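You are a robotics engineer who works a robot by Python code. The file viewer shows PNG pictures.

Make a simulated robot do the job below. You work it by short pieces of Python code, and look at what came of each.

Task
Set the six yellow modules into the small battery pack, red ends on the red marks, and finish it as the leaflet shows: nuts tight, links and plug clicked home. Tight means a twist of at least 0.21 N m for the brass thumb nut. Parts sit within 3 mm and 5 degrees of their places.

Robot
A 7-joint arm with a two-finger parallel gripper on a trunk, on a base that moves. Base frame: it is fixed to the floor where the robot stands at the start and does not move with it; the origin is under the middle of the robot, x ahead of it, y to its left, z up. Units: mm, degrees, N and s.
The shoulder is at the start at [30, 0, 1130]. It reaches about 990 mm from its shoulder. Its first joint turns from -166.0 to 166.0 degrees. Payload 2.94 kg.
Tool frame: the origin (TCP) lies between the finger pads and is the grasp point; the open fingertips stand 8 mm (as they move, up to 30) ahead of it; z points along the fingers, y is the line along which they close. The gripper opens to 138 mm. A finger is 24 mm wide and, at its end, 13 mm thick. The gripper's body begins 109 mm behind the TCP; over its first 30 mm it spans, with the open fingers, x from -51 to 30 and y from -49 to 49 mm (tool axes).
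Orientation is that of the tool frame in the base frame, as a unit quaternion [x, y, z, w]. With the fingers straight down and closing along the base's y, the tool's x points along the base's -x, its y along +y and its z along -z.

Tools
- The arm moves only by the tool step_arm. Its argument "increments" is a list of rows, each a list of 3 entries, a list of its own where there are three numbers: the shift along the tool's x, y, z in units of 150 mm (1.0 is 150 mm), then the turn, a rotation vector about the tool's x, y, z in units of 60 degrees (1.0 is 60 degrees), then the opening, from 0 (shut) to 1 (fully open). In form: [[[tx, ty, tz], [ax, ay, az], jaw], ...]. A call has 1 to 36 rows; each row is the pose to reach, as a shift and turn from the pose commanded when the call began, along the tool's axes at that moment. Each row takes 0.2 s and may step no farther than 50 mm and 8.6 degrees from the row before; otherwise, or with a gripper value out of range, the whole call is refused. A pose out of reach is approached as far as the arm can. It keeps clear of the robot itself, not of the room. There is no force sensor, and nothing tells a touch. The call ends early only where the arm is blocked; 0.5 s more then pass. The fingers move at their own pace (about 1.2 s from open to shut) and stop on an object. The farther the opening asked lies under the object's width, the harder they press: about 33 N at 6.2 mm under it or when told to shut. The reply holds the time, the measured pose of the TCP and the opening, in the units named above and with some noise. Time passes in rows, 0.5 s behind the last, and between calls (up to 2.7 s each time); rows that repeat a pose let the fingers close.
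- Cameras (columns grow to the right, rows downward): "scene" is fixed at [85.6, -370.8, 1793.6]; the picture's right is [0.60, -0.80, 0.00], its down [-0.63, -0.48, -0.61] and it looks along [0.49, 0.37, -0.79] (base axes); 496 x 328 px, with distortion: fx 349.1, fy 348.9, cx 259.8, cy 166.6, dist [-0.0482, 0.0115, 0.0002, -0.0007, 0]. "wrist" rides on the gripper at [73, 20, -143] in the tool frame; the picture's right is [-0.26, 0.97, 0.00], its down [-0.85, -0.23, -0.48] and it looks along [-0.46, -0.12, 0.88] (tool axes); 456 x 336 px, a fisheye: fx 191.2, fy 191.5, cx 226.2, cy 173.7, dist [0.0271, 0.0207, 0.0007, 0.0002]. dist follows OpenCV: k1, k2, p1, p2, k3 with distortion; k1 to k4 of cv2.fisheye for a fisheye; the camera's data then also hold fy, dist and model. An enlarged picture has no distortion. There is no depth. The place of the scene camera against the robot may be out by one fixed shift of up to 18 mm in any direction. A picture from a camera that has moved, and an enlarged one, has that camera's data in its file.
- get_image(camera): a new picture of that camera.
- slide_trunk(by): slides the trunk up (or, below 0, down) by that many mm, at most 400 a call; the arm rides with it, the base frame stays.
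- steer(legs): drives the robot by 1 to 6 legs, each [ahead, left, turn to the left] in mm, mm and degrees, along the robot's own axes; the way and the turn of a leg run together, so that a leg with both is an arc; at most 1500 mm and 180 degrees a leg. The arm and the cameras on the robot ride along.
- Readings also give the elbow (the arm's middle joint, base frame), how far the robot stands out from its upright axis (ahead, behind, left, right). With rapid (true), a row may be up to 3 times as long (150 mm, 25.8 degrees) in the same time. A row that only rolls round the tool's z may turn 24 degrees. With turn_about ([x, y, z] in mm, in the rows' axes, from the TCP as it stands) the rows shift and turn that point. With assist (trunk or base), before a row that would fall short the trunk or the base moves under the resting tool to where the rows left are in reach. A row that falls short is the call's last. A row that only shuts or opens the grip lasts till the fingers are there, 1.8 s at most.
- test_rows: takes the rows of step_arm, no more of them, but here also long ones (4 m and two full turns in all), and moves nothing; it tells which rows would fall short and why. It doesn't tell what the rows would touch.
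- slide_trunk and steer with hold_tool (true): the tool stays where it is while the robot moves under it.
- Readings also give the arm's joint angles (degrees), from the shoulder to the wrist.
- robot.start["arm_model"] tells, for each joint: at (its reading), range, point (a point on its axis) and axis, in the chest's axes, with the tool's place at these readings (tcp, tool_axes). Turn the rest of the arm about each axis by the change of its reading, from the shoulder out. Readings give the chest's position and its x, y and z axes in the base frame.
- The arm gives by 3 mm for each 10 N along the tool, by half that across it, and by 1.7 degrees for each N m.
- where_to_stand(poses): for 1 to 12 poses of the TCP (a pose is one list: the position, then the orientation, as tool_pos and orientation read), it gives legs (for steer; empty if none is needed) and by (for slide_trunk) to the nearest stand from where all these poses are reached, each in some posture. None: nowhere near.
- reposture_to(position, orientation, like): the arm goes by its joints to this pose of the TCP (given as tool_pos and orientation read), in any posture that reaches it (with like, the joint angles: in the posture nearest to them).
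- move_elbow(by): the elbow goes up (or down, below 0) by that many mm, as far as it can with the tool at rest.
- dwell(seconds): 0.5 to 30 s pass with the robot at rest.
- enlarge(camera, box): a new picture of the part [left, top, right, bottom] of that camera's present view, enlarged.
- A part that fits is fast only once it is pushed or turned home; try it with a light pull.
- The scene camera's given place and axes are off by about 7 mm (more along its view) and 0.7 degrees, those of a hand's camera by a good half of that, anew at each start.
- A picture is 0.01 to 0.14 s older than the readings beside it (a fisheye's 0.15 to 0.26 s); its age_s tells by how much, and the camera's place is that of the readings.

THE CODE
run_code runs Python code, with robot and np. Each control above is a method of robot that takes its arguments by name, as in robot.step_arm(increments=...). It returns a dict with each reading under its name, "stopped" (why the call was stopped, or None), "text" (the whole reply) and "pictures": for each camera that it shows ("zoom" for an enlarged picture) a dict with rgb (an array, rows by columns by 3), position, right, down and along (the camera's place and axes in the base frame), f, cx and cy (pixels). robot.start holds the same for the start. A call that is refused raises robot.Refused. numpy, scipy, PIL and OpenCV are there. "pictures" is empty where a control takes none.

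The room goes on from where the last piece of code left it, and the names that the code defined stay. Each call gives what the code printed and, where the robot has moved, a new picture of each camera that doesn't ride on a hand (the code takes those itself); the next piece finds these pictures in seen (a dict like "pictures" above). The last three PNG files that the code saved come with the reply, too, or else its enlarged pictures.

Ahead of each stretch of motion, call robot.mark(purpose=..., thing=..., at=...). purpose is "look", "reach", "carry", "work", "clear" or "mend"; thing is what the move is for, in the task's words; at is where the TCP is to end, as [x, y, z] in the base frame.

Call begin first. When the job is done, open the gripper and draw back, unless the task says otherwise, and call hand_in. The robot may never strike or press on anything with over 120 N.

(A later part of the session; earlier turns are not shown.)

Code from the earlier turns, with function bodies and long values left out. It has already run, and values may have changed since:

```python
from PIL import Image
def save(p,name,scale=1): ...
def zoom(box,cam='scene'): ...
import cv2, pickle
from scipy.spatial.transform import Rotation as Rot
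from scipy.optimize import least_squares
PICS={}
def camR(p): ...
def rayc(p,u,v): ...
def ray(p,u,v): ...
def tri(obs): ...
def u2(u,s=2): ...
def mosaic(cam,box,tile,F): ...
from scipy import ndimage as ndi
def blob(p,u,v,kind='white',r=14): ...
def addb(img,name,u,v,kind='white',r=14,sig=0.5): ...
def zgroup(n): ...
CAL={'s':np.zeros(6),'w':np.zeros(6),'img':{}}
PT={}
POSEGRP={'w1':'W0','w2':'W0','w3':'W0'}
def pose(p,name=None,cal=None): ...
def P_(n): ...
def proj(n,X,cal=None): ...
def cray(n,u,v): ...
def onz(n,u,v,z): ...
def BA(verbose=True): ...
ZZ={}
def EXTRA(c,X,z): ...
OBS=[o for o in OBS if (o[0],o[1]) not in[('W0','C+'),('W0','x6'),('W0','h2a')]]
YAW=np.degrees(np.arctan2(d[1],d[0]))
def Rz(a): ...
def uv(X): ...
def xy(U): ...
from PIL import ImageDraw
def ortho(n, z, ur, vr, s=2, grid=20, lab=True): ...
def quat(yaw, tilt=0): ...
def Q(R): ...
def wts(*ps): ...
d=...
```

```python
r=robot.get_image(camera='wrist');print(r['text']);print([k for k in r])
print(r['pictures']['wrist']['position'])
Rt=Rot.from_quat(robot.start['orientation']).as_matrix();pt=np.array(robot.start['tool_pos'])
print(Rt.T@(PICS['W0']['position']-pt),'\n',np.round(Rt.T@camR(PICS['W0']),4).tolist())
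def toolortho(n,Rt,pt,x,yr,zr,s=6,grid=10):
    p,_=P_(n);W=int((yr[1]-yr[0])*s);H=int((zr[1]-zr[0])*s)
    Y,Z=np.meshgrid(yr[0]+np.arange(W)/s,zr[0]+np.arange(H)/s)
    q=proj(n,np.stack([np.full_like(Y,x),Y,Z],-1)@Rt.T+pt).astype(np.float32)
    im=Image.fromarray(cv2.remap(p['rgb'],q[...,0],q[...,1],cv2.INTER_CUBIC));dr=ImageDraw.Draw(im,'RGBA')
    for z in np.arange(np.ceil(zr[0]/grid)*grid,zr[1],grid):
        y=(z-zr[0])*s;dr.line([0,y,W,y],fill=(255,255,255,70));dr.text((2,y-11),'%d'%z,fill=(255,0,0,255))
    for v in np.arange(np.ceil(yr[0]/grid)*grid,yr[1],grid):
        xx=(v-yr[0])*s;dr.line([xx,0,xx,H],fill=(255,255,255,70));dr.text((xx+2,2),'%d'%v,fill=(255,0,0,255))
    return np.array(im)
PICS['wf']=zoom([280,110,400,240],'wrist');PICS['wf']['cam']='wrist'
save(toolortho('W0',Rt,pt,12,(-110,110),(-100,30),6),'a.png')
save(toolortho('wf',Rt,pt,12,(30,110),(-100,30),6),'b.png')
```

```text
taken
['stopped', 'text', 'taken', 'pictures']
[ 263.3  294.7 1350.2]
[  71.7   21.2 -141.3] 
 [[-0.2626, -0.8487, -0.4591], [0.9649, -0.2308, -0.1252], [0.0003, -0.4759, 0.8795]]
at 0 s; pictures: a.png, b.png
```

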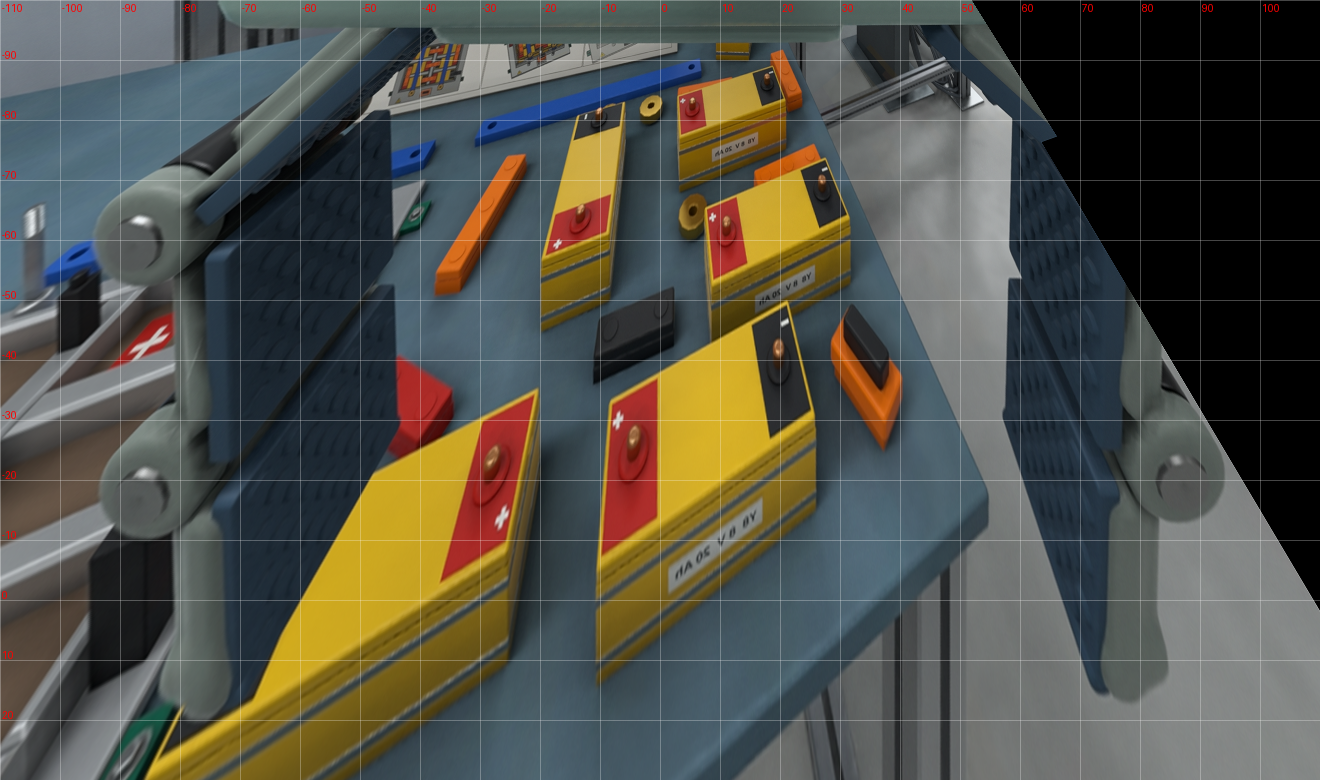

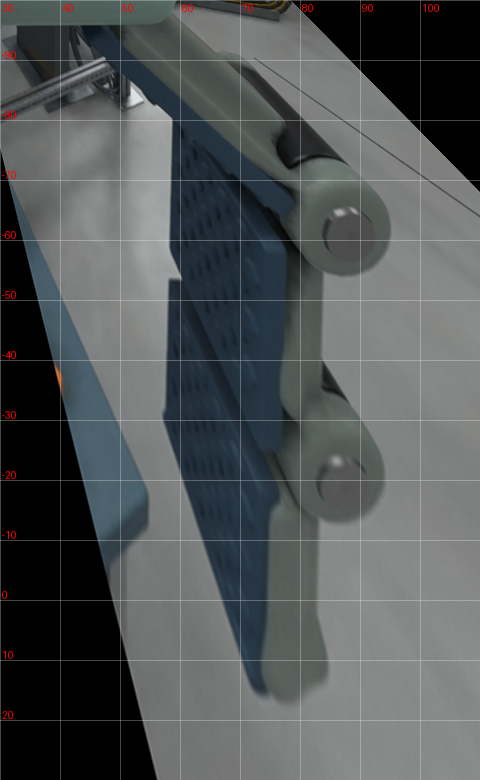

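```python
CMD={'p':np.array(robot.start['tool_pos']),'R':Rot.from_quat(robot.start['orientation']).as_matrix(),'w':138.0}
LOG=[];LAST={'r':robot.start}
def yawtilt(R):
    M=Rz(-YAW)@R@np.diag([-1.,1,-1]);e=Rot.from_matrix(M).as_euler('ZYX',degrees=True);return np.array([e[0],-e[1],e[2]])
def RR(yaw,tilt=0,roll=0): return Rz(YAW)@Rot.from_euler('ZYX',[yaw,-tilt,roll],degrees=True).as_matrix()@np.diag([-1.,1,-1])
CMD['e']=yawtilt(CMD['R'])
def cur(): return np.r_[uv(CMD['p']),CMD['e'],CMD['w']]
def plan(wps,v=42,acc=14,blend=45,vend=5,slow=None,wr=7.5):
    # waypoints: [u,v,z,yaw,tilt,roll,opening]; rounded corners, eased ends
    P=[cur()]+[np.array(w,float) for w in wps]
    def dist(a,b): return max(np.linalg.norm(b[:3]-a[:3]),np.linalg.norm(b[3:6]-a[3:6])*v/wr,1e-6)
    D=[P[0]]
    for i in range(1,len(P)-1):
        a,b,c=P[i-1:i+2];l1,l2=dist(a,b),dist(b,c);bl=blend[i-1] if hasattr(blend,'__len__') else blend
        r=min(bl,l1*(1 if i==1 else .5),l2*(1 if i==len(P)-2 else .5))
        q0=b+(a-b)*r/l1;q1=b+(c-b)*r/l2
        D+=[(1-t)**2*q0+2*t*(1-t)*b+t*t*q1 for t in np.linspace(0,1,21)]
    D.append(P[-1]);D=np.array(D)
    s=np.r_[0,np.cumsum([dist(D[i],D[i+1]) for i in range(len(D)-1)])];L=s[-1]
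    g=np.linspace(0,L,600)
    vv=np.minimum(v,np.minimum(np.sqrt(16+2*acc*g),np.sqrt(vend**2+2*acc*(L-g))))
    if slow: vv=np.minimum(vv,np.sqrt(slow[1]**2+2*acc*np.maximum(0,L-slow[0]-g)))
    t=np.r_[0,np.cumsum(np.diff(g)/((vv[1:]+vv[:-1])/2))];n=max(1,int(np.ceil(t[-1])))
    ss=np.interp(np.arange(1,n+1)*t[-1]/n,t,g)
    return np.array([np.interp(ss,s,D[:,k]) for k in range(7)]).T
def torows(T):
    rows=[];prev=np.zeros(3)
    for q in T:
        rv=Rot.from_matrix(CMD['R'].T@RR(*q[3:6])).as_rotvec();n=np.linalg.norm(rv)
        if n>1e-6: rv=min([rv*(1+2*np.pi*k/n) for k in(-1,0,1)],key=lambda a:np.linalg.norm(a-prev))
        prev=rv
        rows.append([(CMD['R'].T@(xy(q[:3])-CMD['p'])/150).tolist(),(np.degrees(rv)/60).tolist(),float(np.clip(q[6]/138,0,1))])
    return rows
def meas(r=None):
    r=r or LAST['r'];e=yawtilt(Rot.from_quat(r['orientation']).as_matrix());e[0]+=360*np.round((CMD['e'][0]-e[0])/360)
    return np.r_[uv(np.array(r['tool_pos'])),e,r['grip_width']]
def report(r):
    m=meas(r);print('t %.1f'%r['t'],'meas',m,'meas-cmd',(m-cur())[:6],'J',r['joint angles'],'STOPPED '+str(r['stopped']) if r['stopped'] else '')
def run(T,quiet=False,**kw):
    T=np.array(T)
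    for i in range(0,len(T),36):
        t=T[i:i+36];r=robot.step_arm(increments=torows(t),**kw);LAST['r']=r;q=t[-1]
        CMD.update(p=xy(q[:3]),R=RR(*q[3:6]),e=q[3:6].copy(),w=q[6]);LOG.append((q.copy(),{k:v for k,v in r.items() if k!='pictures'}))
        if r['stopped']: print(r['text']);report(r);raise RuntimeError('stopped')
    if not quiet: report(r)
    return r
def test(T): 
    T=np.array(T)
    if len(T)>36: T=T[np.round(np.linspace(0,len(T)-1,36)).astype(int)]
    print(len(T),robot.test_rows(increments=torows(T))['text'])
def mark(purpose,thing,U): robot.mark(purpose=purpose,thing=thing,at=[round(float(a),1) for a in xy(np.array(U)[:3])])
T=plan([[413,222,1040,-90,0,0,78]]);test(T)
mark('reach','yellow module',[413,222,919])
r=run(T);print(r['text']);print(list(r['pictures']))
w=robot.get_image(camera='wrist')['pictures']['wrist'];save(w,'a.png',2)
Rt=Rot.from_quat(r['orientation']).as_matrix();pt=np.array(r['tool_pos'])
print(Rt.T@(w['position']-pt),'\n',np.round(Rt.T@camR(w),4).tolist())
```

```text
18 every row is in reach
t 4.0 meas [ 413.91  220.99 1038.9   -89.9     0.03   -0.16   77.5 ] meas-cmd [ 0.91 -1.01 -1.1   0.1   0.03 -0.16] J [-25.4, 15.6, -19.3, 107.2, 6.2, 58.2, 113.3] 
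t: 4.0
tool_pos: [464.4, 67.0, 1038.9]
orientation: [0.818, 0.575, -0.001, -0.001]
grip_width: 77.5
joint angles: [-25.4, 15.6, -19.3, 107.2, 6.2, 58.2, 113.3]
elbow: [152.4, 44.3, 1466.5]
joints allow a turn about the tool's z of: [110.0, -300.0]
trunk travel left (down, up): [-350.0, 104.0]
robot x, y, heading: [0.8, -0.9, -0.2]
stands out: [530.0, 283.0, 283.0, 283.0]
chest position: [-0.7, -0.6, 1130.0]
chest axes: [[1.0, 0.0, -0.0002], [0.0, 1.0, 0.0001], [0.0002, -0.0001, 1.0]]
[]
[  73.16   18.53 -142.59] 
 [[-0.2603, -0.8499, -0.4581], [0.9656, -0.2289, -0.1238], [0.0004, -0.4747, 0.8802]]
at 4 s; pictures: scene, a.png
```

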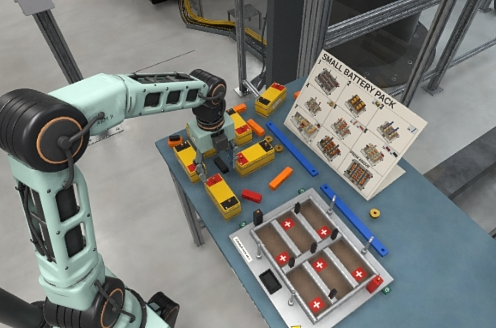

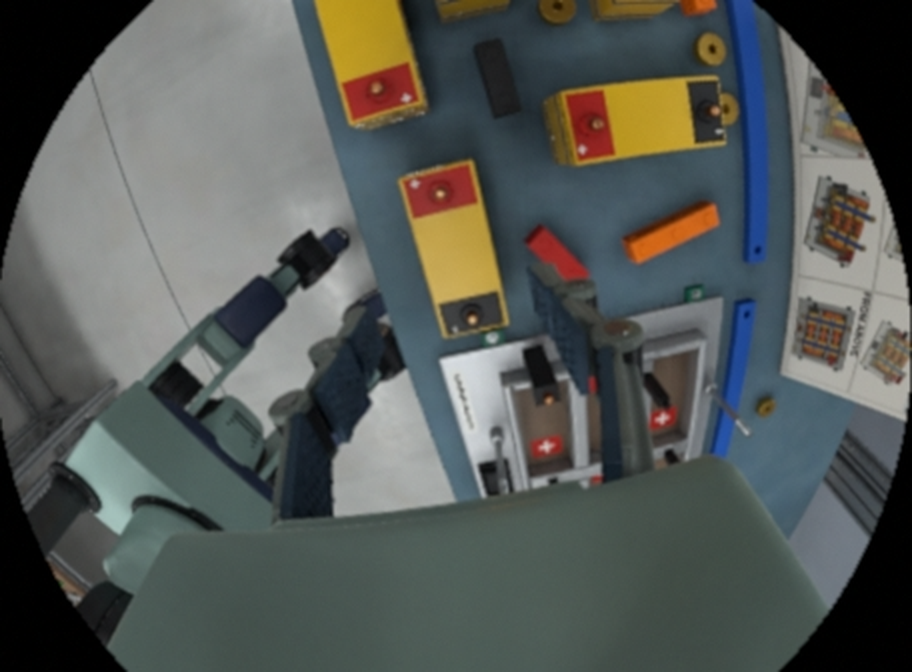

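```python
for i in range(3):
    r=robot.get_image(camera='wrist');w=r['pictures']['wrist'];print(w['position'],np.round(w['along'],4),w['age_s'],r['text'])
PICS['W1']=mosaic('wrist',[150,0,400,250],(76,56),700);print(PICS['W1']['spread'],PICS['W1']['position'],PICS['W1']['rgb'].shape)
save(PICS['W1'],'a.png')
```

```text
[ 507.   129.5 1181.4] [-0.27 -0.39 -0.88] 0.247 taken
[ 507.   129.5 1181.4] [-0.27 -0.39 -0.88] 0.247 taken
[ 507.   129.5 1181.4] [-0.27 -0.39 -0.88] 0.247 taken
[0. 0. 0.] [ 507.   129.5 1181.4] (1994, 1904, 3)
at 4 s; pictures: a.png
```

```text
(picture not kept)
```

```python
def patch(n,X,h,s,Rp=None):
    p,_=P_(n);g=np.arange(-int(h*s),int(h*s)+1)/s;B,A=np.meshgrid(-g,-g)
    Rp=Rz(YAW) if Rp is None else Rp
    q=proj(n,np.stack([A,B,0*A],-1)@Rp.T+X).astype(np.float32)
    return cv2.remap(p['rgb'],q[...,0],q[...,1],cv2.INTER_CUBIC),A,B
def kindof(nm):
    if nm[0]=='x' and len(nm)==2: return 'cross'
    if nm[1] in '+-' : return 'mark'
    if nm[0]=='h' and len(nm)==3: return 'hole'
def detect(n,X,kind,Rp=None):
    h={'cross':15,'mark':8,'hole':9}[kind];s=5;Rp=Rz(YAW) if Rp is None else Rp
    for it in range(2):
        a,A,B=patch(n,X,h,s,Rp);f=a.astype(float);rr=np.hypot(A,B)
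        if (f.sum(2)==0).mean()>0.02: return None
        if kind=='hole':
            v=-f[...,2];lo=np.percentile(v[rr<h],40);hi=np.percentile(v[rr<h*.7],90)
        else:
            v=f[...,2] if kind=='mark' else f.min(2);lo=np.percentile(v[rr<h*.8],35);hi=np.percentile(v[rr<h*.7],98 if kind=='mark' else 90)
        if hi-lo<25: return None
        m=v>(lo+hi)/2
        if kind=='hole': m=ndi.binary_fill_holes(v>lo+.35*(hi-lo))
        L,k=ndi.label(m);l=L.flat[np.where(m,rr,1e9).argmin()];mm=L==l
        ar=mm.sum()/s/s
        c=np.array([A[mm].mean(),B[mm].mean(),0]);X=X+Rp@c
    ok={'cross':(90,150),'mark':(8,34),'hole':(55,90)}[kind]
    return X,ar,ok[0]<ar<ok[1],a
GONE=set()
def track(n,names=None,show='m.png',skip=()):
    global OBS
    p=PICS[n];ims=[];H,W=p['rgb'].shape[:2]
    for nm in names or [k for k in PT if kindof(k) and k not in GONE]:
        R,t=pose(p,n);Y=(PT[nm]-t)@R
        if Y[2]<20 or nm in skip: continue
        q=proj(n,PT[nm])
        if not(0<q[0]<W and 0<q[1]<H): continue
        d=detect(n,PT[nm],kindof(nm))
        OBS=[o for o in OBS if (o[0],o[1])!=(n,nm)]
        if d is None or not d[2] or np.linalg.norm(d[0]-PT[nm])>7: continue
        q=proj(n,d[0]);pxmm=p['f']/Y[2]
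        OBS.append((n,nm,q[0],q[1],max(0.4,pxmm*(0.25 if kindof(nm)=='hole' else 0.12))))
        im=Image.fromarray(d[3]).resize((110,110));ImageDraw.Draw(im).text((2,2),'%s %.0f %.1f'%(nm,d[1],np.linalg.norm(d[0]-PT[nm])),fill=(0,255,0));ImageDraw.Draw(im).ellipse([54,54,56,56],fill=(0,255,0));ims.append(np.array(im))
    if show and ims:
        ims+=[ims[0]*0]*(-len(ims)%10);save(np.vstack([np.hstack(ims[i:i+10]) for i in range(0,len(ims),10)]),show)
track('S0',show='a.png');track('W0',show='b.png',skip=('x3','x5'));track('W1',show='c.png')
k=1904/1876
for nm,(u,v) in dict(Ared=(234,925),Ered=(374,1189),Dred=(707,1005),Dblk=(1038,905),Cred=(1006,360),nut1=(655,643),nut2=(1084,690),bolt2=(903,1372)).items(): OBS.append(('W1',nm,u*k,v*k,2.0))
SIGP,SIGR=0.8,0.1
BA()
for n in sorted(PT): print(n,uv(PT[n]))
```

```text
cost 64.92369460590902 dof 95
scene [-6.38  9.84 -9.04 -0.63  0.33  0.34] [3.27 2.88 5.65 0.08 0.19 0.23]
wrist [-0.53  2.29  1.96 -0.02  0.04 -0.37] [1.28 1.95 3.2  0.08 0.15 0.25]
  W0 [ 0.15 -0.    0.04 -0.07  0.07 -0.39]
  W1 [-0.08  0.01 -0.03 -0.08 -0.03  0.42]
{'bartop': (np.float64(849.8), np.float64(4.5)), 'bolt': (np.float64(847.5), np.float64(4.6)), 'floor': (np.float64(850.0), np.float64(4.5)), 'modtop': (np.float64(903.3), np.float64(4.3)), 'nuttop': (np.float64(854.3), np.float64(4.6)), 'studtop': (np.float64(947.3), np.float64(4.2)), 'tip': (np.float64(914.9), np.float64(4.3))}
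A+ [409.99 339.42 903.34]
A- [410.84 457.87 903.35]
Ablk [394.58 446.98 914.91]
Ared [393.91 350.69 914.92]
B+ [493.05 413.2  903.36]
B- [492.27 531.68 903.33]
Bblk [475.95 520.6  914.92]
Bred [476.67 423.83 914.92]
C+ [620.38 392.7  903.34]
C- [620.93 511.15 903.35]
Cblk [604.55 500.7  914.92]
Cred [604.9  404.54 914.91]
D+ [521.53 277.91 903.35]
D- [639.74 279.62 903.35]
Dblk [629.66 295.97 914.92]
Dred [532.36 294.75 914.91]
E+ [399.76 279.18 903.35]
E- [399.41 160.87 903.3 ]
Ered [415.92 268.42 914.92]
F+ [841.16 538.47 903.34]
F- [731.1  495.32 903.34]
bolt1 [426.32 115.39 847.5 ]
bolt2 [648.64 114.44 847.51]
h1a [729.   411.97 849.8 ]
h1b [727.67 153.05 849.81]
h2a [719.05  78.1  849.8 ]
h2b [ 717.9  -180.65  849.75]
nut1 [543.35 398.95 854.34]
nut2 [680.26 353.01 854.34]
redpost [ 610.91 -243.2   926.85]
stud1 [408.06   0.98 947.34]
stud2 [ 407.18 -153.45  947.37]
stud4 [ 665.81 -154.23  947.34]
tabcorner [334.04 580.26 836.69]
x1 [462.18 -40.46 850.01]
x2 [537.44  40.08 849.98]
x3 [611.82 -41.12 849.98]
x4 [ 461.61 -194.03  849.98]
x5 [ 536.61 -113.55  849.98]
x6 [ 611.15 -194.8   849.96]
at 4 s; pictures: a.png, b.png, c.png
```

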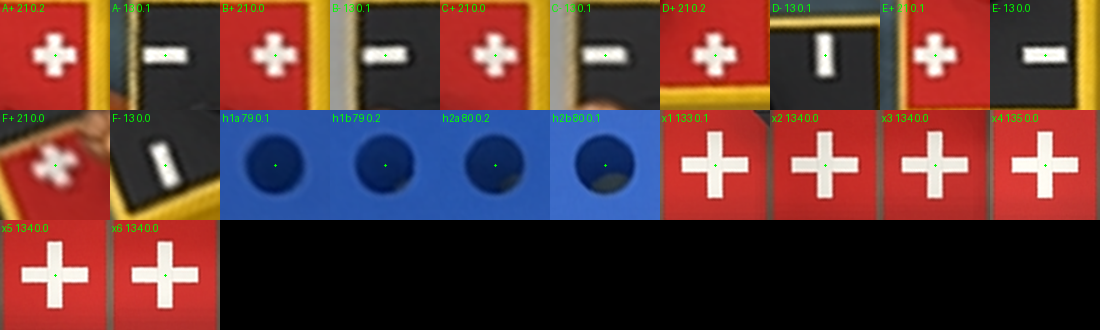

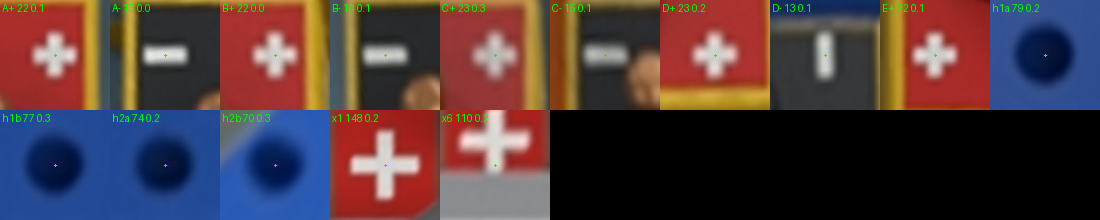

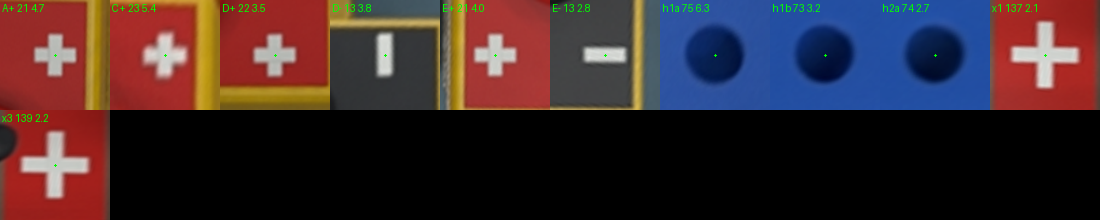

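```python
OBS=[o for o in OBS if (o[0],o[1])!=('W0','x6')]
r=robot.dwell(seconds=0.5);LAST['r']=r;report(r);print(r['text'])
PICS['W1b']=mosaic('wrist',[160,20,400,240],(76,56),700);w=PICS['W1b'];print(w['position'])
Rt=Rot.from_quat(r['orientation']).as_matrix();pt=np.array(r['tool_pos'])
print(Rt.T@(w['position']-pt),'\n',np.round(Rt.T@camR(w),4).tolist())
track('W1b',show='c.png')
for nm in('A+','D+','D-','E+','E-','x1','x3','h2a'):
    a=[rayc(PICS[o[0]],o[2],o[3])[:2]*700 for o in OBS if o[1]==nm and o[0] in('W1','W1b')]
    if len(a)==2: print(nm,a[1]-a[0])
BA()
```

```text
t 4.5 meas [ 413.52  221.17 1039.2   -89.81   -0.      0.     77.5 ] meas-cmd [ 0.52 -0.83 -0.8   0.19 -0.    0.  ] J [-25.4, 15.6, -19.3, 107.3, 6.1, 58.2, 113.2] 
t: 4.5
tool_pos: [464.1, 67.3, 1039.2]
orientation: [0.818, 0.576, 0.0, 0.0]
grip_width: 77.5
joint angles: [-25.4, 15.6, -19.3, 107.3, 6.1, 58.2, 113.2]
elbow: [149.5, 44.0, 1466.8]
trunk travel left (down, up): [-350.0, 104.0]
robot x, y, heading: [0.8, -0.9, -0.2]
stands out: [529.0, 283.0, 283.0, 283.0]
chest position: [-0.9, -0.5, 1130.0]
chest axes: [[1.0, 0.0, 0.0], [0.0, 1.0, 0.0], [0.0, 0.0, 1.0]]
[ 505.5  130.8 1181.5]
[  73.74   17.58 -142.3 ] 
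 [[-0.2599, -0.85, -0.4583], [0.9656, -0.2273, -0.1258], [0.0028, -0.4752, 0.8799]]
A+ [-13.08  -1.73]
D+ [-6.94 -8.02]
D- [ -0.25 -18.12]
E+ [-8.84 -0.54]
E- [-2.54  0.52]
x1 [4.77 0.42]
x3 [ 7.86 -2.89]
h2a [ 9.   -9.07]
cost 125.34096040760559 dof 111
scene [-8.32  7.33 -4.48 -0.64  0.25  0.21] [3.14 2.81 5.33 0.07 0.18 0.23]
wrist [ 0.05  2.06  1.64 -0.02 -0.01 -0.33] [1.18 1.92 3.19 0.07 0.15 0.25]
  W0 [ 0.11  0.01 -0.01 -0.05  0.05 -0.19]
  W1 [-1.94  2.22  1.14 -0.09 -0.04  0.63]
  W1b [ 1.89 -2.24 -1.12  0.03  0.02 -0.41]
{'bartop': (np.float64(853.1), np.float64(4.2)), 'bolt': (np.float64(850.8), np.float64(4.3)), 'floor': (np.float64(853.3), np.float64(4.2)), 'modtop': (np.float64(906.3), np.float64(4.1)), 'nuttop': (np.float64(857.6), np.float64(4.4)), 'studtop': (np.float64(950.1), np.float64(4.0)), 'tip': (np.float64(917.8), np.float64(4.1))}
at 5 s; pictures: scene, c.png
```

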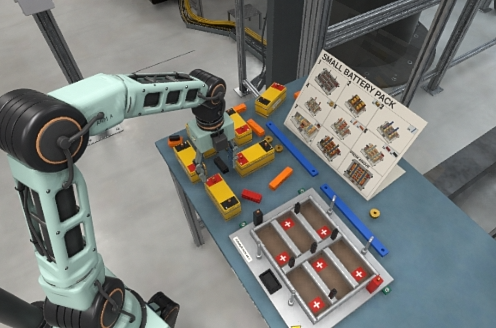

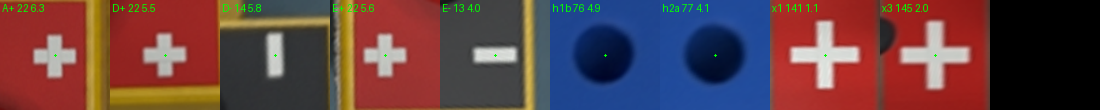

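```python
for i in range(4):
    r=robot.dwell(seconds=0.5);LAST['r']=r
    z=zoom([190,70,266,126],'wrist');z['cam']='wrist'
    Rt=Rot.from_quat(r['orientation']).as_matrix();pt=np.array(r['tool_pos'])
    d=detect(z,PT['E+'],'mark');q=proj(z,d[0])
    print(meas(r),r['joint angles'],z['position'],np.round(Rot.from_matrix(camR(z)@camR(PICS['W1b']).T).as_rotvec(degrees=True),2),rayc(z,*q)[:2]*1000)
print([rayc(PICS[o[0]],o[2],o[3])[:2]*1000 for o in OBS if o[1]=='E+' and o[0]=='W1b'])
```

```text
[ 413.49  221.27 1039.2   -89.74    0.03   -0.16   77.5 ] [-25.4, 15.6, -19.3, 107.3, 6.1, 58.2, 113.2] [ 505.4  130.8 1181.5] [ 0.   -0.01  0.02] [-116.66 -454.68]
[ 413.49  221.27 1039.2   -89.74    0.03   -0.16   77.5 ] [-25.4, 15.6, -19.3, 107.3, 6.1, 58.2, 113.2] [ 505.5  130.8 1181.5] [ 0.   -0.01  0.02] [-116.6  -454.66]
[ 413.52  221.17 1039.2   -89.74    0.03   -0.16   77.5 ] [-25.4, 15.6, -19.3, 107.3, 6.1, 58.2, 113.2] [ 505.5  130.8 1181.5] [ 0.   -0.    0.01] [-116.71 -454.66]
[ 413.52  221.17 1039.2   -89.74    0.03   -0.16   77.5 ] [-25.4, 15.6, -19.3, 107.3, 6.1, 58.2, 113.2] [ 505.5  130.8 1181.5] [ 0.   -0.    0.01] [-116.66 -454.68]
[array([-116.85, -454.64])]
at 7 s; pictures: scene, 145_zoom.png, 147_zoom.png, 149_zoom.png
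```

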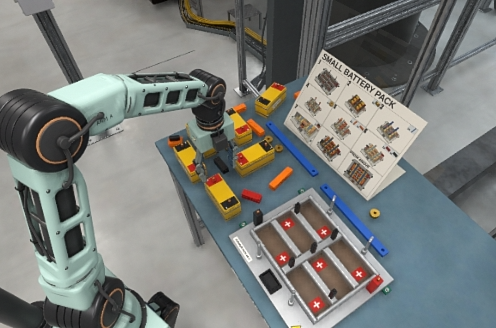

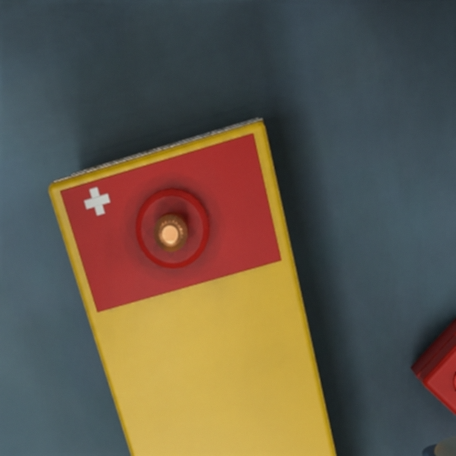

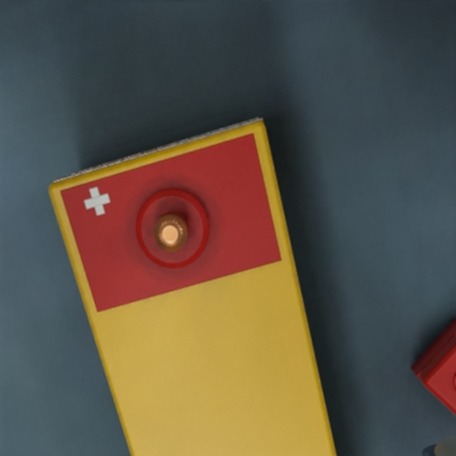

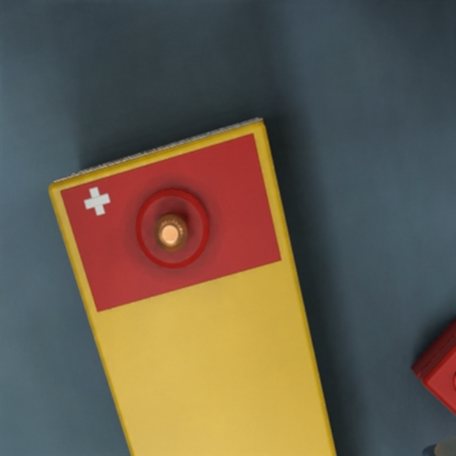

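```python
az,tl=np.radians(15.13),np.radians(28.38)
RM=np.array([[-np.sin(az),np.cos(az),0],[-np.cos(az)*np.cos(tl),-np.sin(az)*np.cos(tl),-np.sin(tl)],[-np.cos(az)*np.sin(tl),-np.sin(az)*np.sin(tl),np.cos(tl)]]).T
MM=np.array([73,19.7,-142.7])
def fuse(p,r,cmd=None):
    if 'pos0' not in p: p['pos0']=p['position'].copy()
    Rt=camR(p)@RM.T;p['position']=0.35*p['pos0']+0.65*(np.array(r['tool_pos'])+Rt@MM);p['meas']=meas(r);p['cmd']=cur() if cmd is None else cmd
for k in('W0','w1','w2','w3','wf'): fuse(PICS[k],robot.start,np.r_[uv(np.array(robot.start['tool_pos'])),-YAW,0,0,138])
POSEGRP['wf']='W0'
fuse(PICS['W1b'],LAST['r'])
OBS=[o for o in OBS if o[0]!='W1']
del CAL['img']['W1']
def toolpose(n):
    # tool pose that goes with the fitted pose of wrist picture n
    p,nm=P_(n);R,t=pose(p,nm);R0=R@Rot.from_rotvec(np.radians(CAL['w'][3:])).as_matrix().T;t0=t-R0@CAL['w'][:3];Rt=R0@RM.T
    return Rt,t0-Rt@MM
SIGP,SIGR=0.7,0.12
BA()
for n in ('E+','E-','x1','x3','x4','x6'): print(n,uv(PT[n]))
Rt,pt=toolpose('W1b');print(uv(pt),yawtilt(Rt))
save(toolortho('W1b',Rt,pt,11.5,(-70,70),(-70,45),8),'a.png')
Rt,pt=toolpose('W0');save(toolortho('W0',Rt,pt,11.5,(-100,100),(-70,30),6),'b.png')
```

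```text
cost 17.598092675353683 dof 73
scene [-6.71  5.77 -4.7  -0.65  0.13 -0.01] [3.22 2.96 5.62 0.09 0.19 0.23]
wrist [ 0.91  1.99  1.73 -0.01 -0.11 -0.3 ] [1.27 1.94 3.2  0.09 0.16 0.25]
  W0 [ 0.08  0.04  0.01 -0.03  0.02  0.12]
  W1b [-0.04 -0.04 -0.01 -0.01  0.   -0.09]
{'bartop': (np.float64(854.4), np.float64(4.4)), 'bolt': (np.float64(851.8), np.float64(4.5)), 'floor': (np.float64(854.6), np.float64(4.4)), 'modtop': (np.float64(907.5), np.float64(4.2)), 'nuttop': (np.float64(858.9), np.float64(4.5)), 'studtop': (np.float64(951.3), np.float64(4.2)), 'tip': (np.float64(918.8), np.float64(4.2))}
E+ [397.73 281.32 907.47]
E- [398.2  163.73 907.43]
x1 [462.05 -35.93 854.63]
x3 [610.85 -35.55 854.62]
x4 [ 462.54 -188.6   854.62]
x6 [ 611.22 -188.36  854.62]
[ 412.54  221.41 1039.07] [-89.83  -0.04  -0.15]
at 7 s; pictures: a.png, b.png
```

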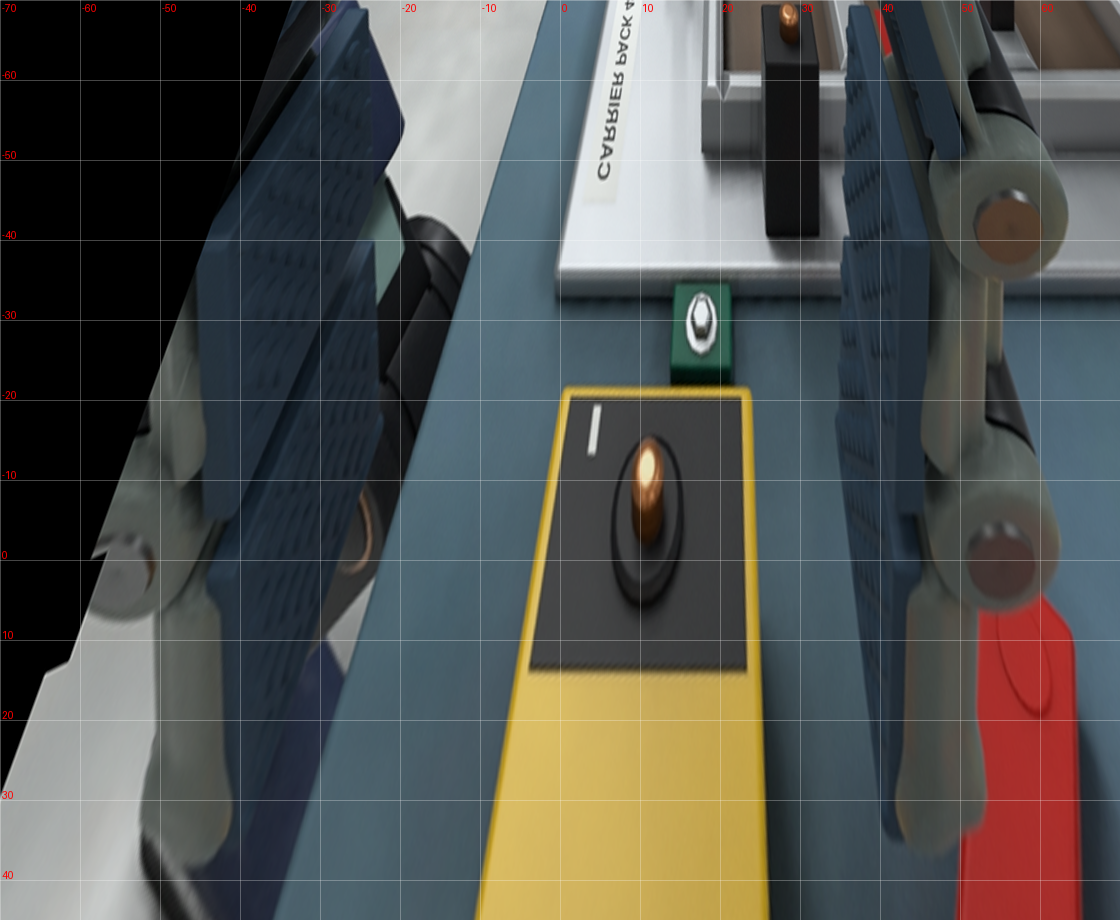

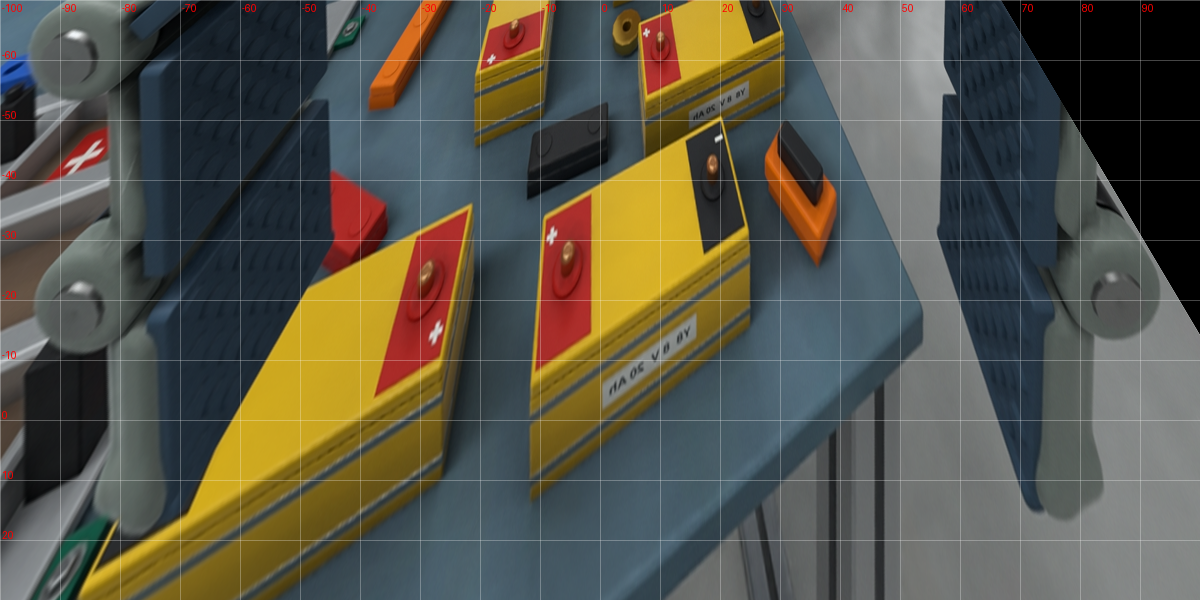

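```python
def settle(s=0.5):
    r=robot.dwell(seconds=s);LAST['r']=r;return r
def grip(w,quiet=False):
    q=cur();q[6]=w;return run([q],quiet=quiet)
NP=[2]
def wshot(box=(120,10,400,250),tile=(76,56),F=700):
    n='W%d'%NP[0];NP[0]+=1
    PICS[n]=mosaic('wrist',list(box),tile,F);fuse(PICS[n],LAST['r']);return n
mark('reach','yellow module',[414.5,223,919])
run(plan([[414.5,223,919,-90,0,0,74]],slow=(25,14)))
r=grip(45);print(r['text'])
n=wshot();print(n);save(PICS[n],'a.png',0.6)
GONE|={'E+','E-'}
track(n,show='b.png')
```

```text
t 8.5 meas [414.23 221.86 916.2  -90.06  -0.23  -0.12  74.1 ] meas-cmd [-0.27 -1.14 -2.8  -0.06 -0.23 -0.12] J [-22.4, 27.3, -16.5, 113.9, 12.0, 40.4, 108.4] 
t 9.3 meas [413.82 221.81 916.4  -90.06  -0.23  -0.12  54.1 ] meas-cmd [-0.68 -1.19 -2.6  -0.06 -0.23 -0.12] J [-22.4, 27.3, -16.5, 113.8, 12.0, 40.5, 108.3] 
t: 9.3
tool_pos: [464.6, 67.8, 916.4]
orientation: [0.819, 0.574, 0.001, -0.002]
grip_width: 54.1
joint angles: [-22.4, 27.3, -16.5, 113.8, 12.0, 40.5, 108.3]
elbow: [214.9, 67.7, 1436.2]
joints allow a turn about the tool's z of: [100.0, -340.0]
trunk travel left (down, up): [-350.0, 104.0]
robot x, y, heading: [0.8, -0.9, -0.2]
stands out: [531.0, 283.0, 283.0, 283.0]
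chest position: [-1.0, -0.5, 1130.0]
chest axes: [[1.0, 0.0, 0.0001], [0.0, 1.0, 0.0], [-0.0001, 0.0, 1.0]]
W2
at 9 s; pictures: scene, a.png, b.png
```

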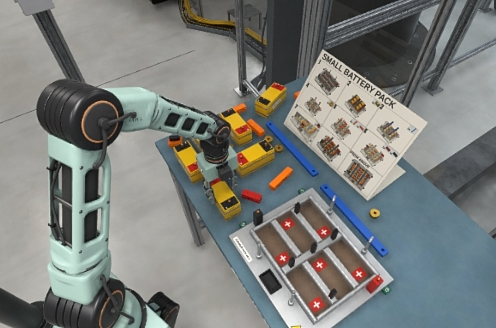

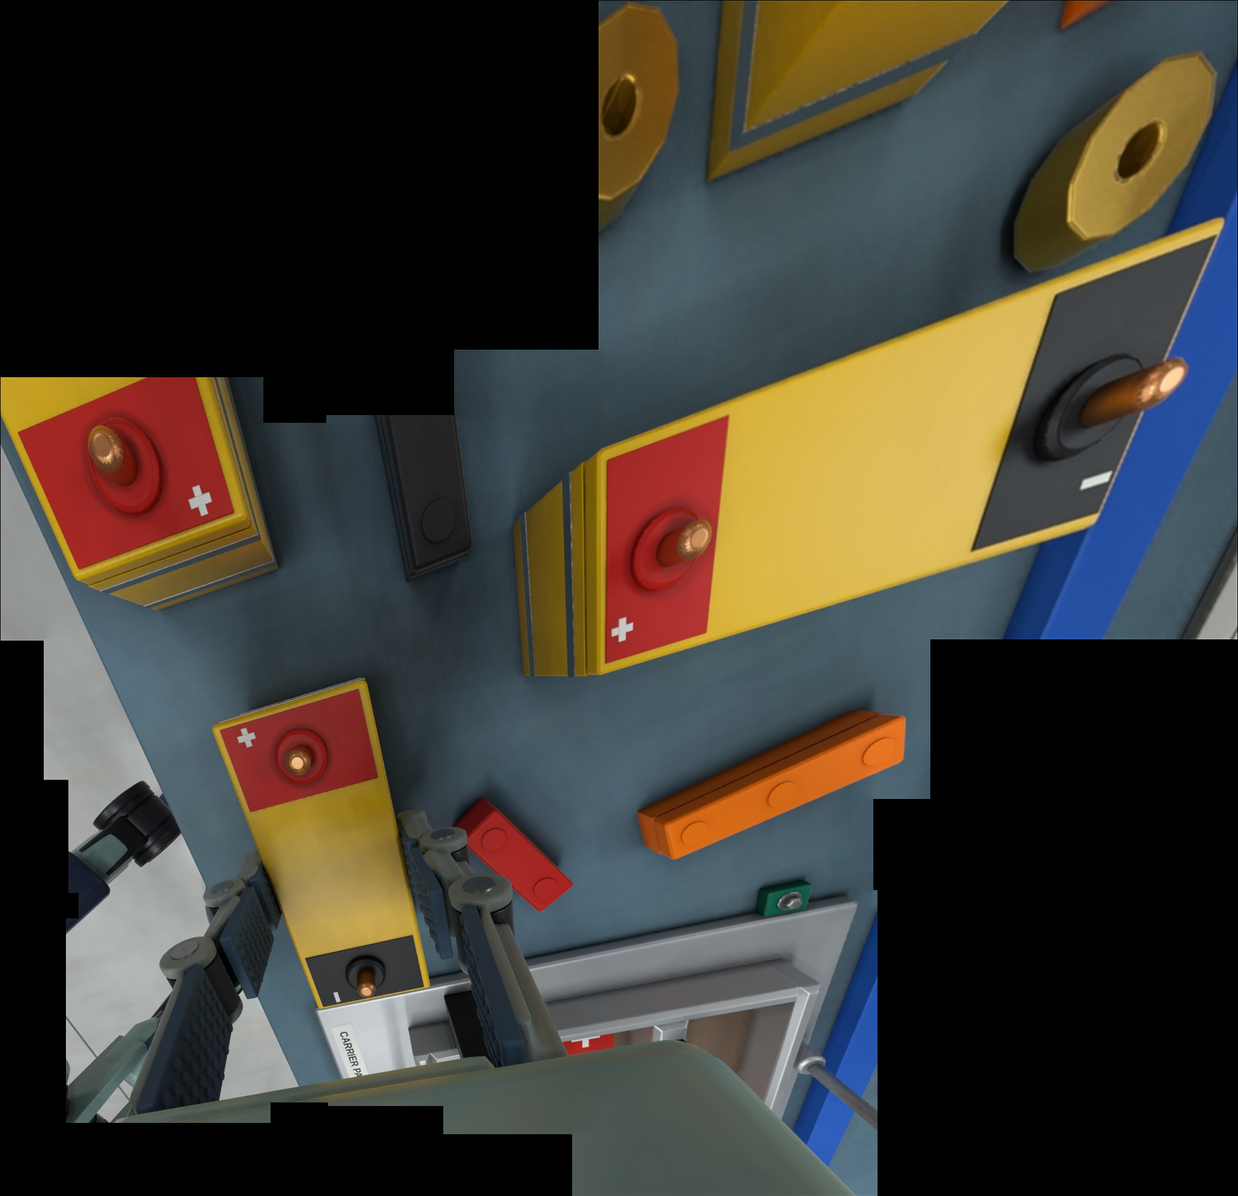

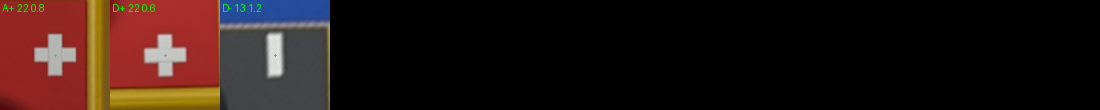

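```python
PICS['S1']=zoom([185,150,267,222]);PICS['S1']['cam']='scene'
for nm in('E+','E-'):
    PT[nm.lower()]=PT[nm].copy()
track('W2',['e+','e-'],show='m.png');track('S1',['e+','e-'],show='m.png');GONE|={'e+','e-'}
print([o for o in OBS if o[1][0]=='e'])
k=1/0.6
for nm,(u,v) in dict(Ared=(101,441),Dred=(699,534),Dblk=(1170,378),nut2=(1141,151)).items(): OBS.append(('W2',nm,u*k,v*k,3.0))
BA()
for n in ('E+','E-','e+','e-','x1','x3','x4','x6'): print(n,uv(PT[n]))
for n in('W0','W1b','W2'):
    Rt,pt=toolpose(n);print(n,uv(pt),yawtilt(Rt),PICS[n]['meas'],PICS[n]['cmd'],uv(PICS[n]['pos0']-Rt@MM))
save(PICS['S1'],'a.png',2)
save(ortho('W2',ZZ['modtop'],(370,460),(140,300),7,10),'b.png')
save(toolortho('W2',Rt,pt,13,(-70,70),(-70,45),8),'c.png')
```

```text
[('W2', 'e+', np.float64(410.3581092913048), np.float64(1229.1275214009586), np.float64(0.5873742822734096)), ('W2', 'e-', np.float64(561.3976723540767), np.float64(1662.1741967949392), np.float64(0.42749386434571546)), ('S1', 'e-', np.float64(250.30219245473012), np.float64(259.6509067867156), 0.4)]
cost 28.701693955028315 dof 89
scene [-7.53  5.25 -2.6  -0.65  0.13  0.  ] [3.   2.9  4.39 0.08 0.19 0.23]
wrist [ 0.52  2.35  1.94 -0.03 -0.1  -0.3 ] [0.99 1.87 3.18 0.09 0.15 0.25]
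  W0 [ 0.09  0.03 -0.05 -0.03  0.04  0.1 ]
  W1b [-0.01  0.17  0.23 -0.01 -0.01 -0.11]
  W2 [-0.04 -0.21 -0.17 -0.02  0.02  0.04]
{'bartop': (np.float64(855.8), np.float64(3.8)), 'bolt': (np.float64(853.2), np.float64(3.9)), 'floor': (np.float64(856.0), np.float64(3.8)), 'modtop': (np.float64(908.7), np.float64(3.7)), 'nuttop': (np.float64(860.3), np.float64(3.9)), 'studtop': (np.float64(952.4), np.float64(3.8)), 'tip': (np.float64(920.5), np.float64(3.8))}
E+ [397.41 281.22 908.71]
E- [397.85 164.04 908.66]
e+ [397.77 281.35 908.69]
e- [397.92 164.17 908.68]
x1 [461.47 -35.04 856.01]
x3 [609.82 -34.7  855.99]
x4 [ 461.92 -187.26  856.  ]
x6 [ 610.15 -187.05  856.  ]
W0 [ 222.26  371.83 1208.34] [19.89 -0.01 -0.05] [ 221.97  371.15 1208.9    19.89   -0.      0.    138.  ] [ 221.97  371.15 1208.9    19.89    0.      0.    138.  ] [ 222.72  372.88 1207.51]
W1b [ 412.5   221.64 1039.3 ] [-89.85  -0.04  -0.14] [ 413.52  221.17 1039.2   -89.74    0.03   -0.16   77.5 ] [ 413.  222. 1040.  -90.    0.    0.   78.] [ 411.    222.02 1038.8 ]
W2 [413.53 221.55 916.73] [-90.06  -0.18  -0.22] [413.82 221.81 916.4  -90.06  -0.23  -0.12  54.1 ] [414.5 223.  919.  -90.    0.    0.   45. ] [412.88 221.8  917.75]
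at 9 s; pictures: a.png, b.png, c.png
```

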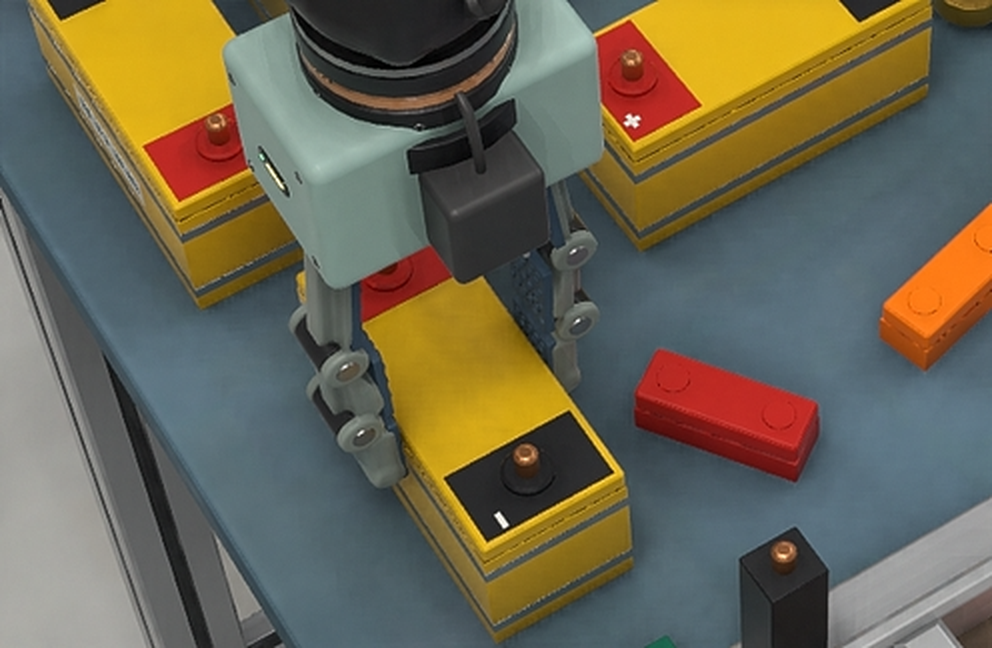

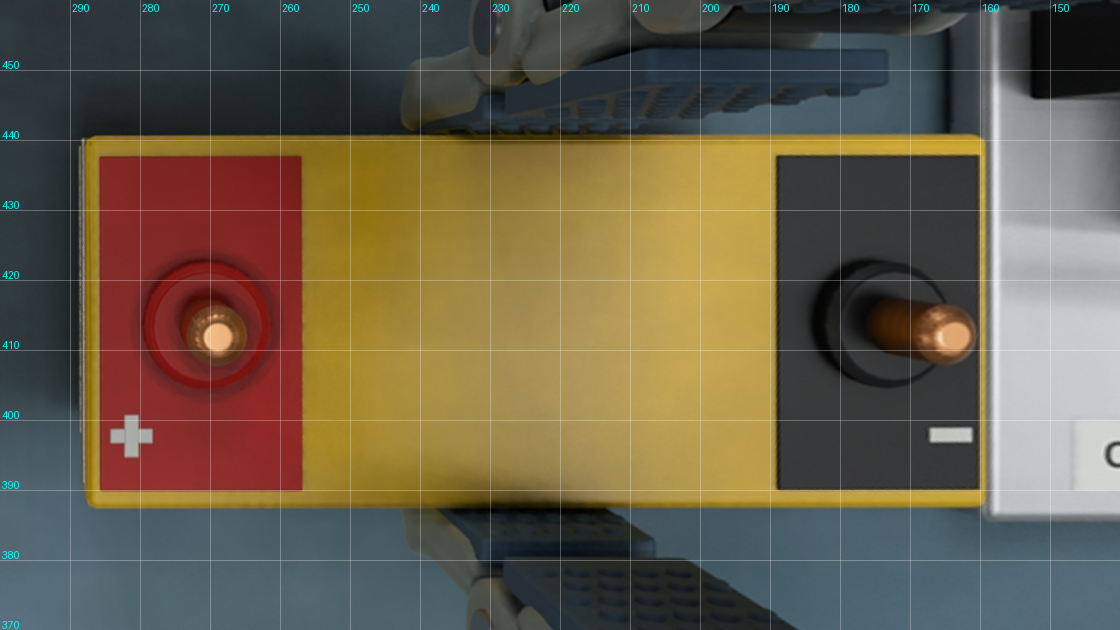

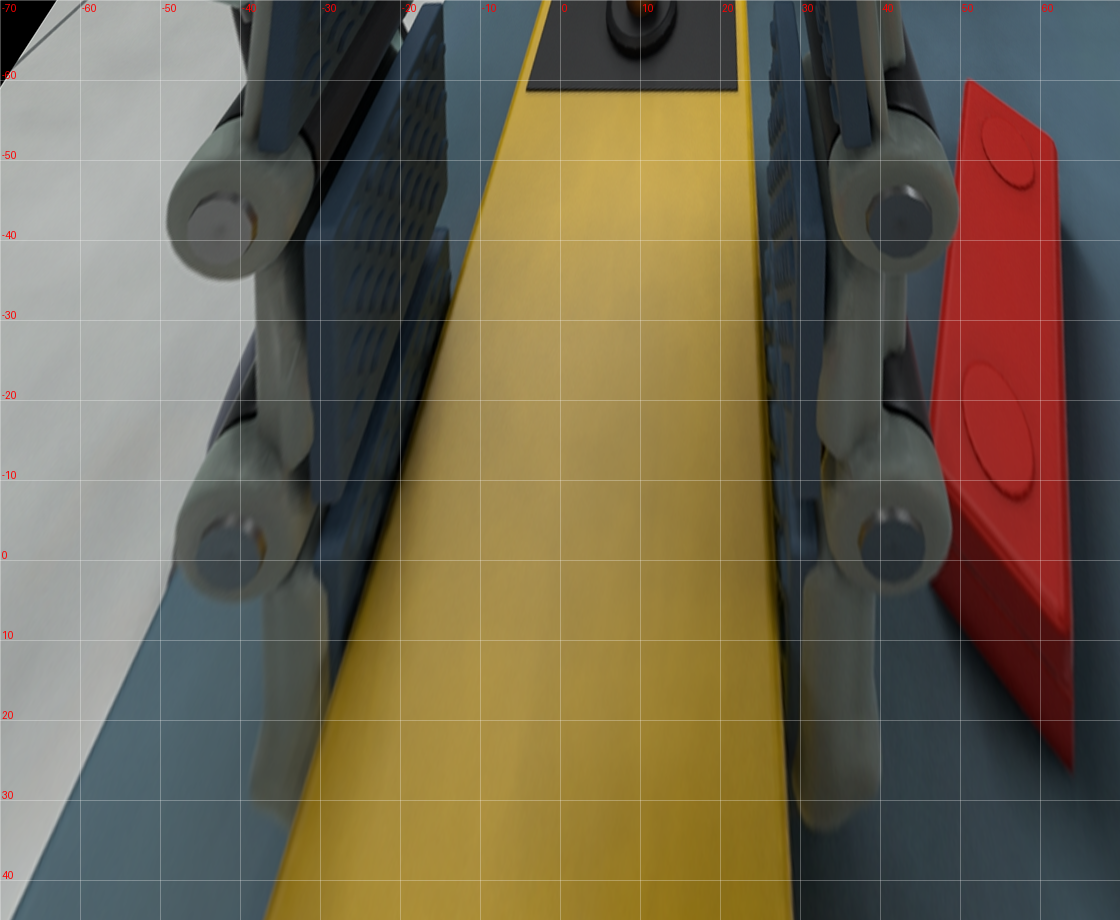

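```python
Rt,pt=toolpose('W2')
hw={('L',1):(-41.3,-1.0),('R',1):(41.5,-1.8),('L',2):(-42.7,-41.3),('R',2):(42.4,-41.8)}
hw={k:proj('W2',Rt@np.array([13,v[0],v[1]])+pt) for k,v in hw.items()}
hs={('L',1):(363.5,432),('L',2):(345,369),('R',1):(579,320),('R',2):(574,252)}
def fh(x):
    r=[]
    for k in hw:
        s=1 if k[0]=='R' else -1;b,z=(x[3],x[4]) if k[1]==1 else (x[5],x[6])
        r+=list((proj('W2',Rt@np.array([x[0]+x[1],x[2]+s*b,z])+pt)-hw[k])/3)
        r+=list((proj('S1',Rt@np.array([x[0]-x[1],x[2]+s*b,z])+pt)-u2(np.array(hs[k])))/0.7)
    return np.array(r)
s=least_squares(fh,[0,13,0,41,0,42,-40]);print(s.x,s.fun,np.sqrt(np.diag(np.linalg.inv(s.jac.T@s.jac))))
save(toolortho('S1',Rt,pt,s.x[0]-11,(-70,70),(-70,95),6),'a.png')
# module's end face seen from the scene camera
save(toolortho('S1',Rt,pt,-(uv(pt)[1]-(222.76-65)),(-50,50),(-10,95),8),'b.png')
```

```text
[  1.39  12.75   0.48  40.59  -4.52  41.77 -43.49] [-0.3   0.48 -0.72  0.26 -0.01 -0.05 -1.05  0.33  0.19  0.13  0.88 -0.18  0.47 -0.45  0.47 -0.12] [0.21 0.42 0.19 0.28 0.87 0.27 0.71]
at 9 s; pictures: a.png, b.png
```

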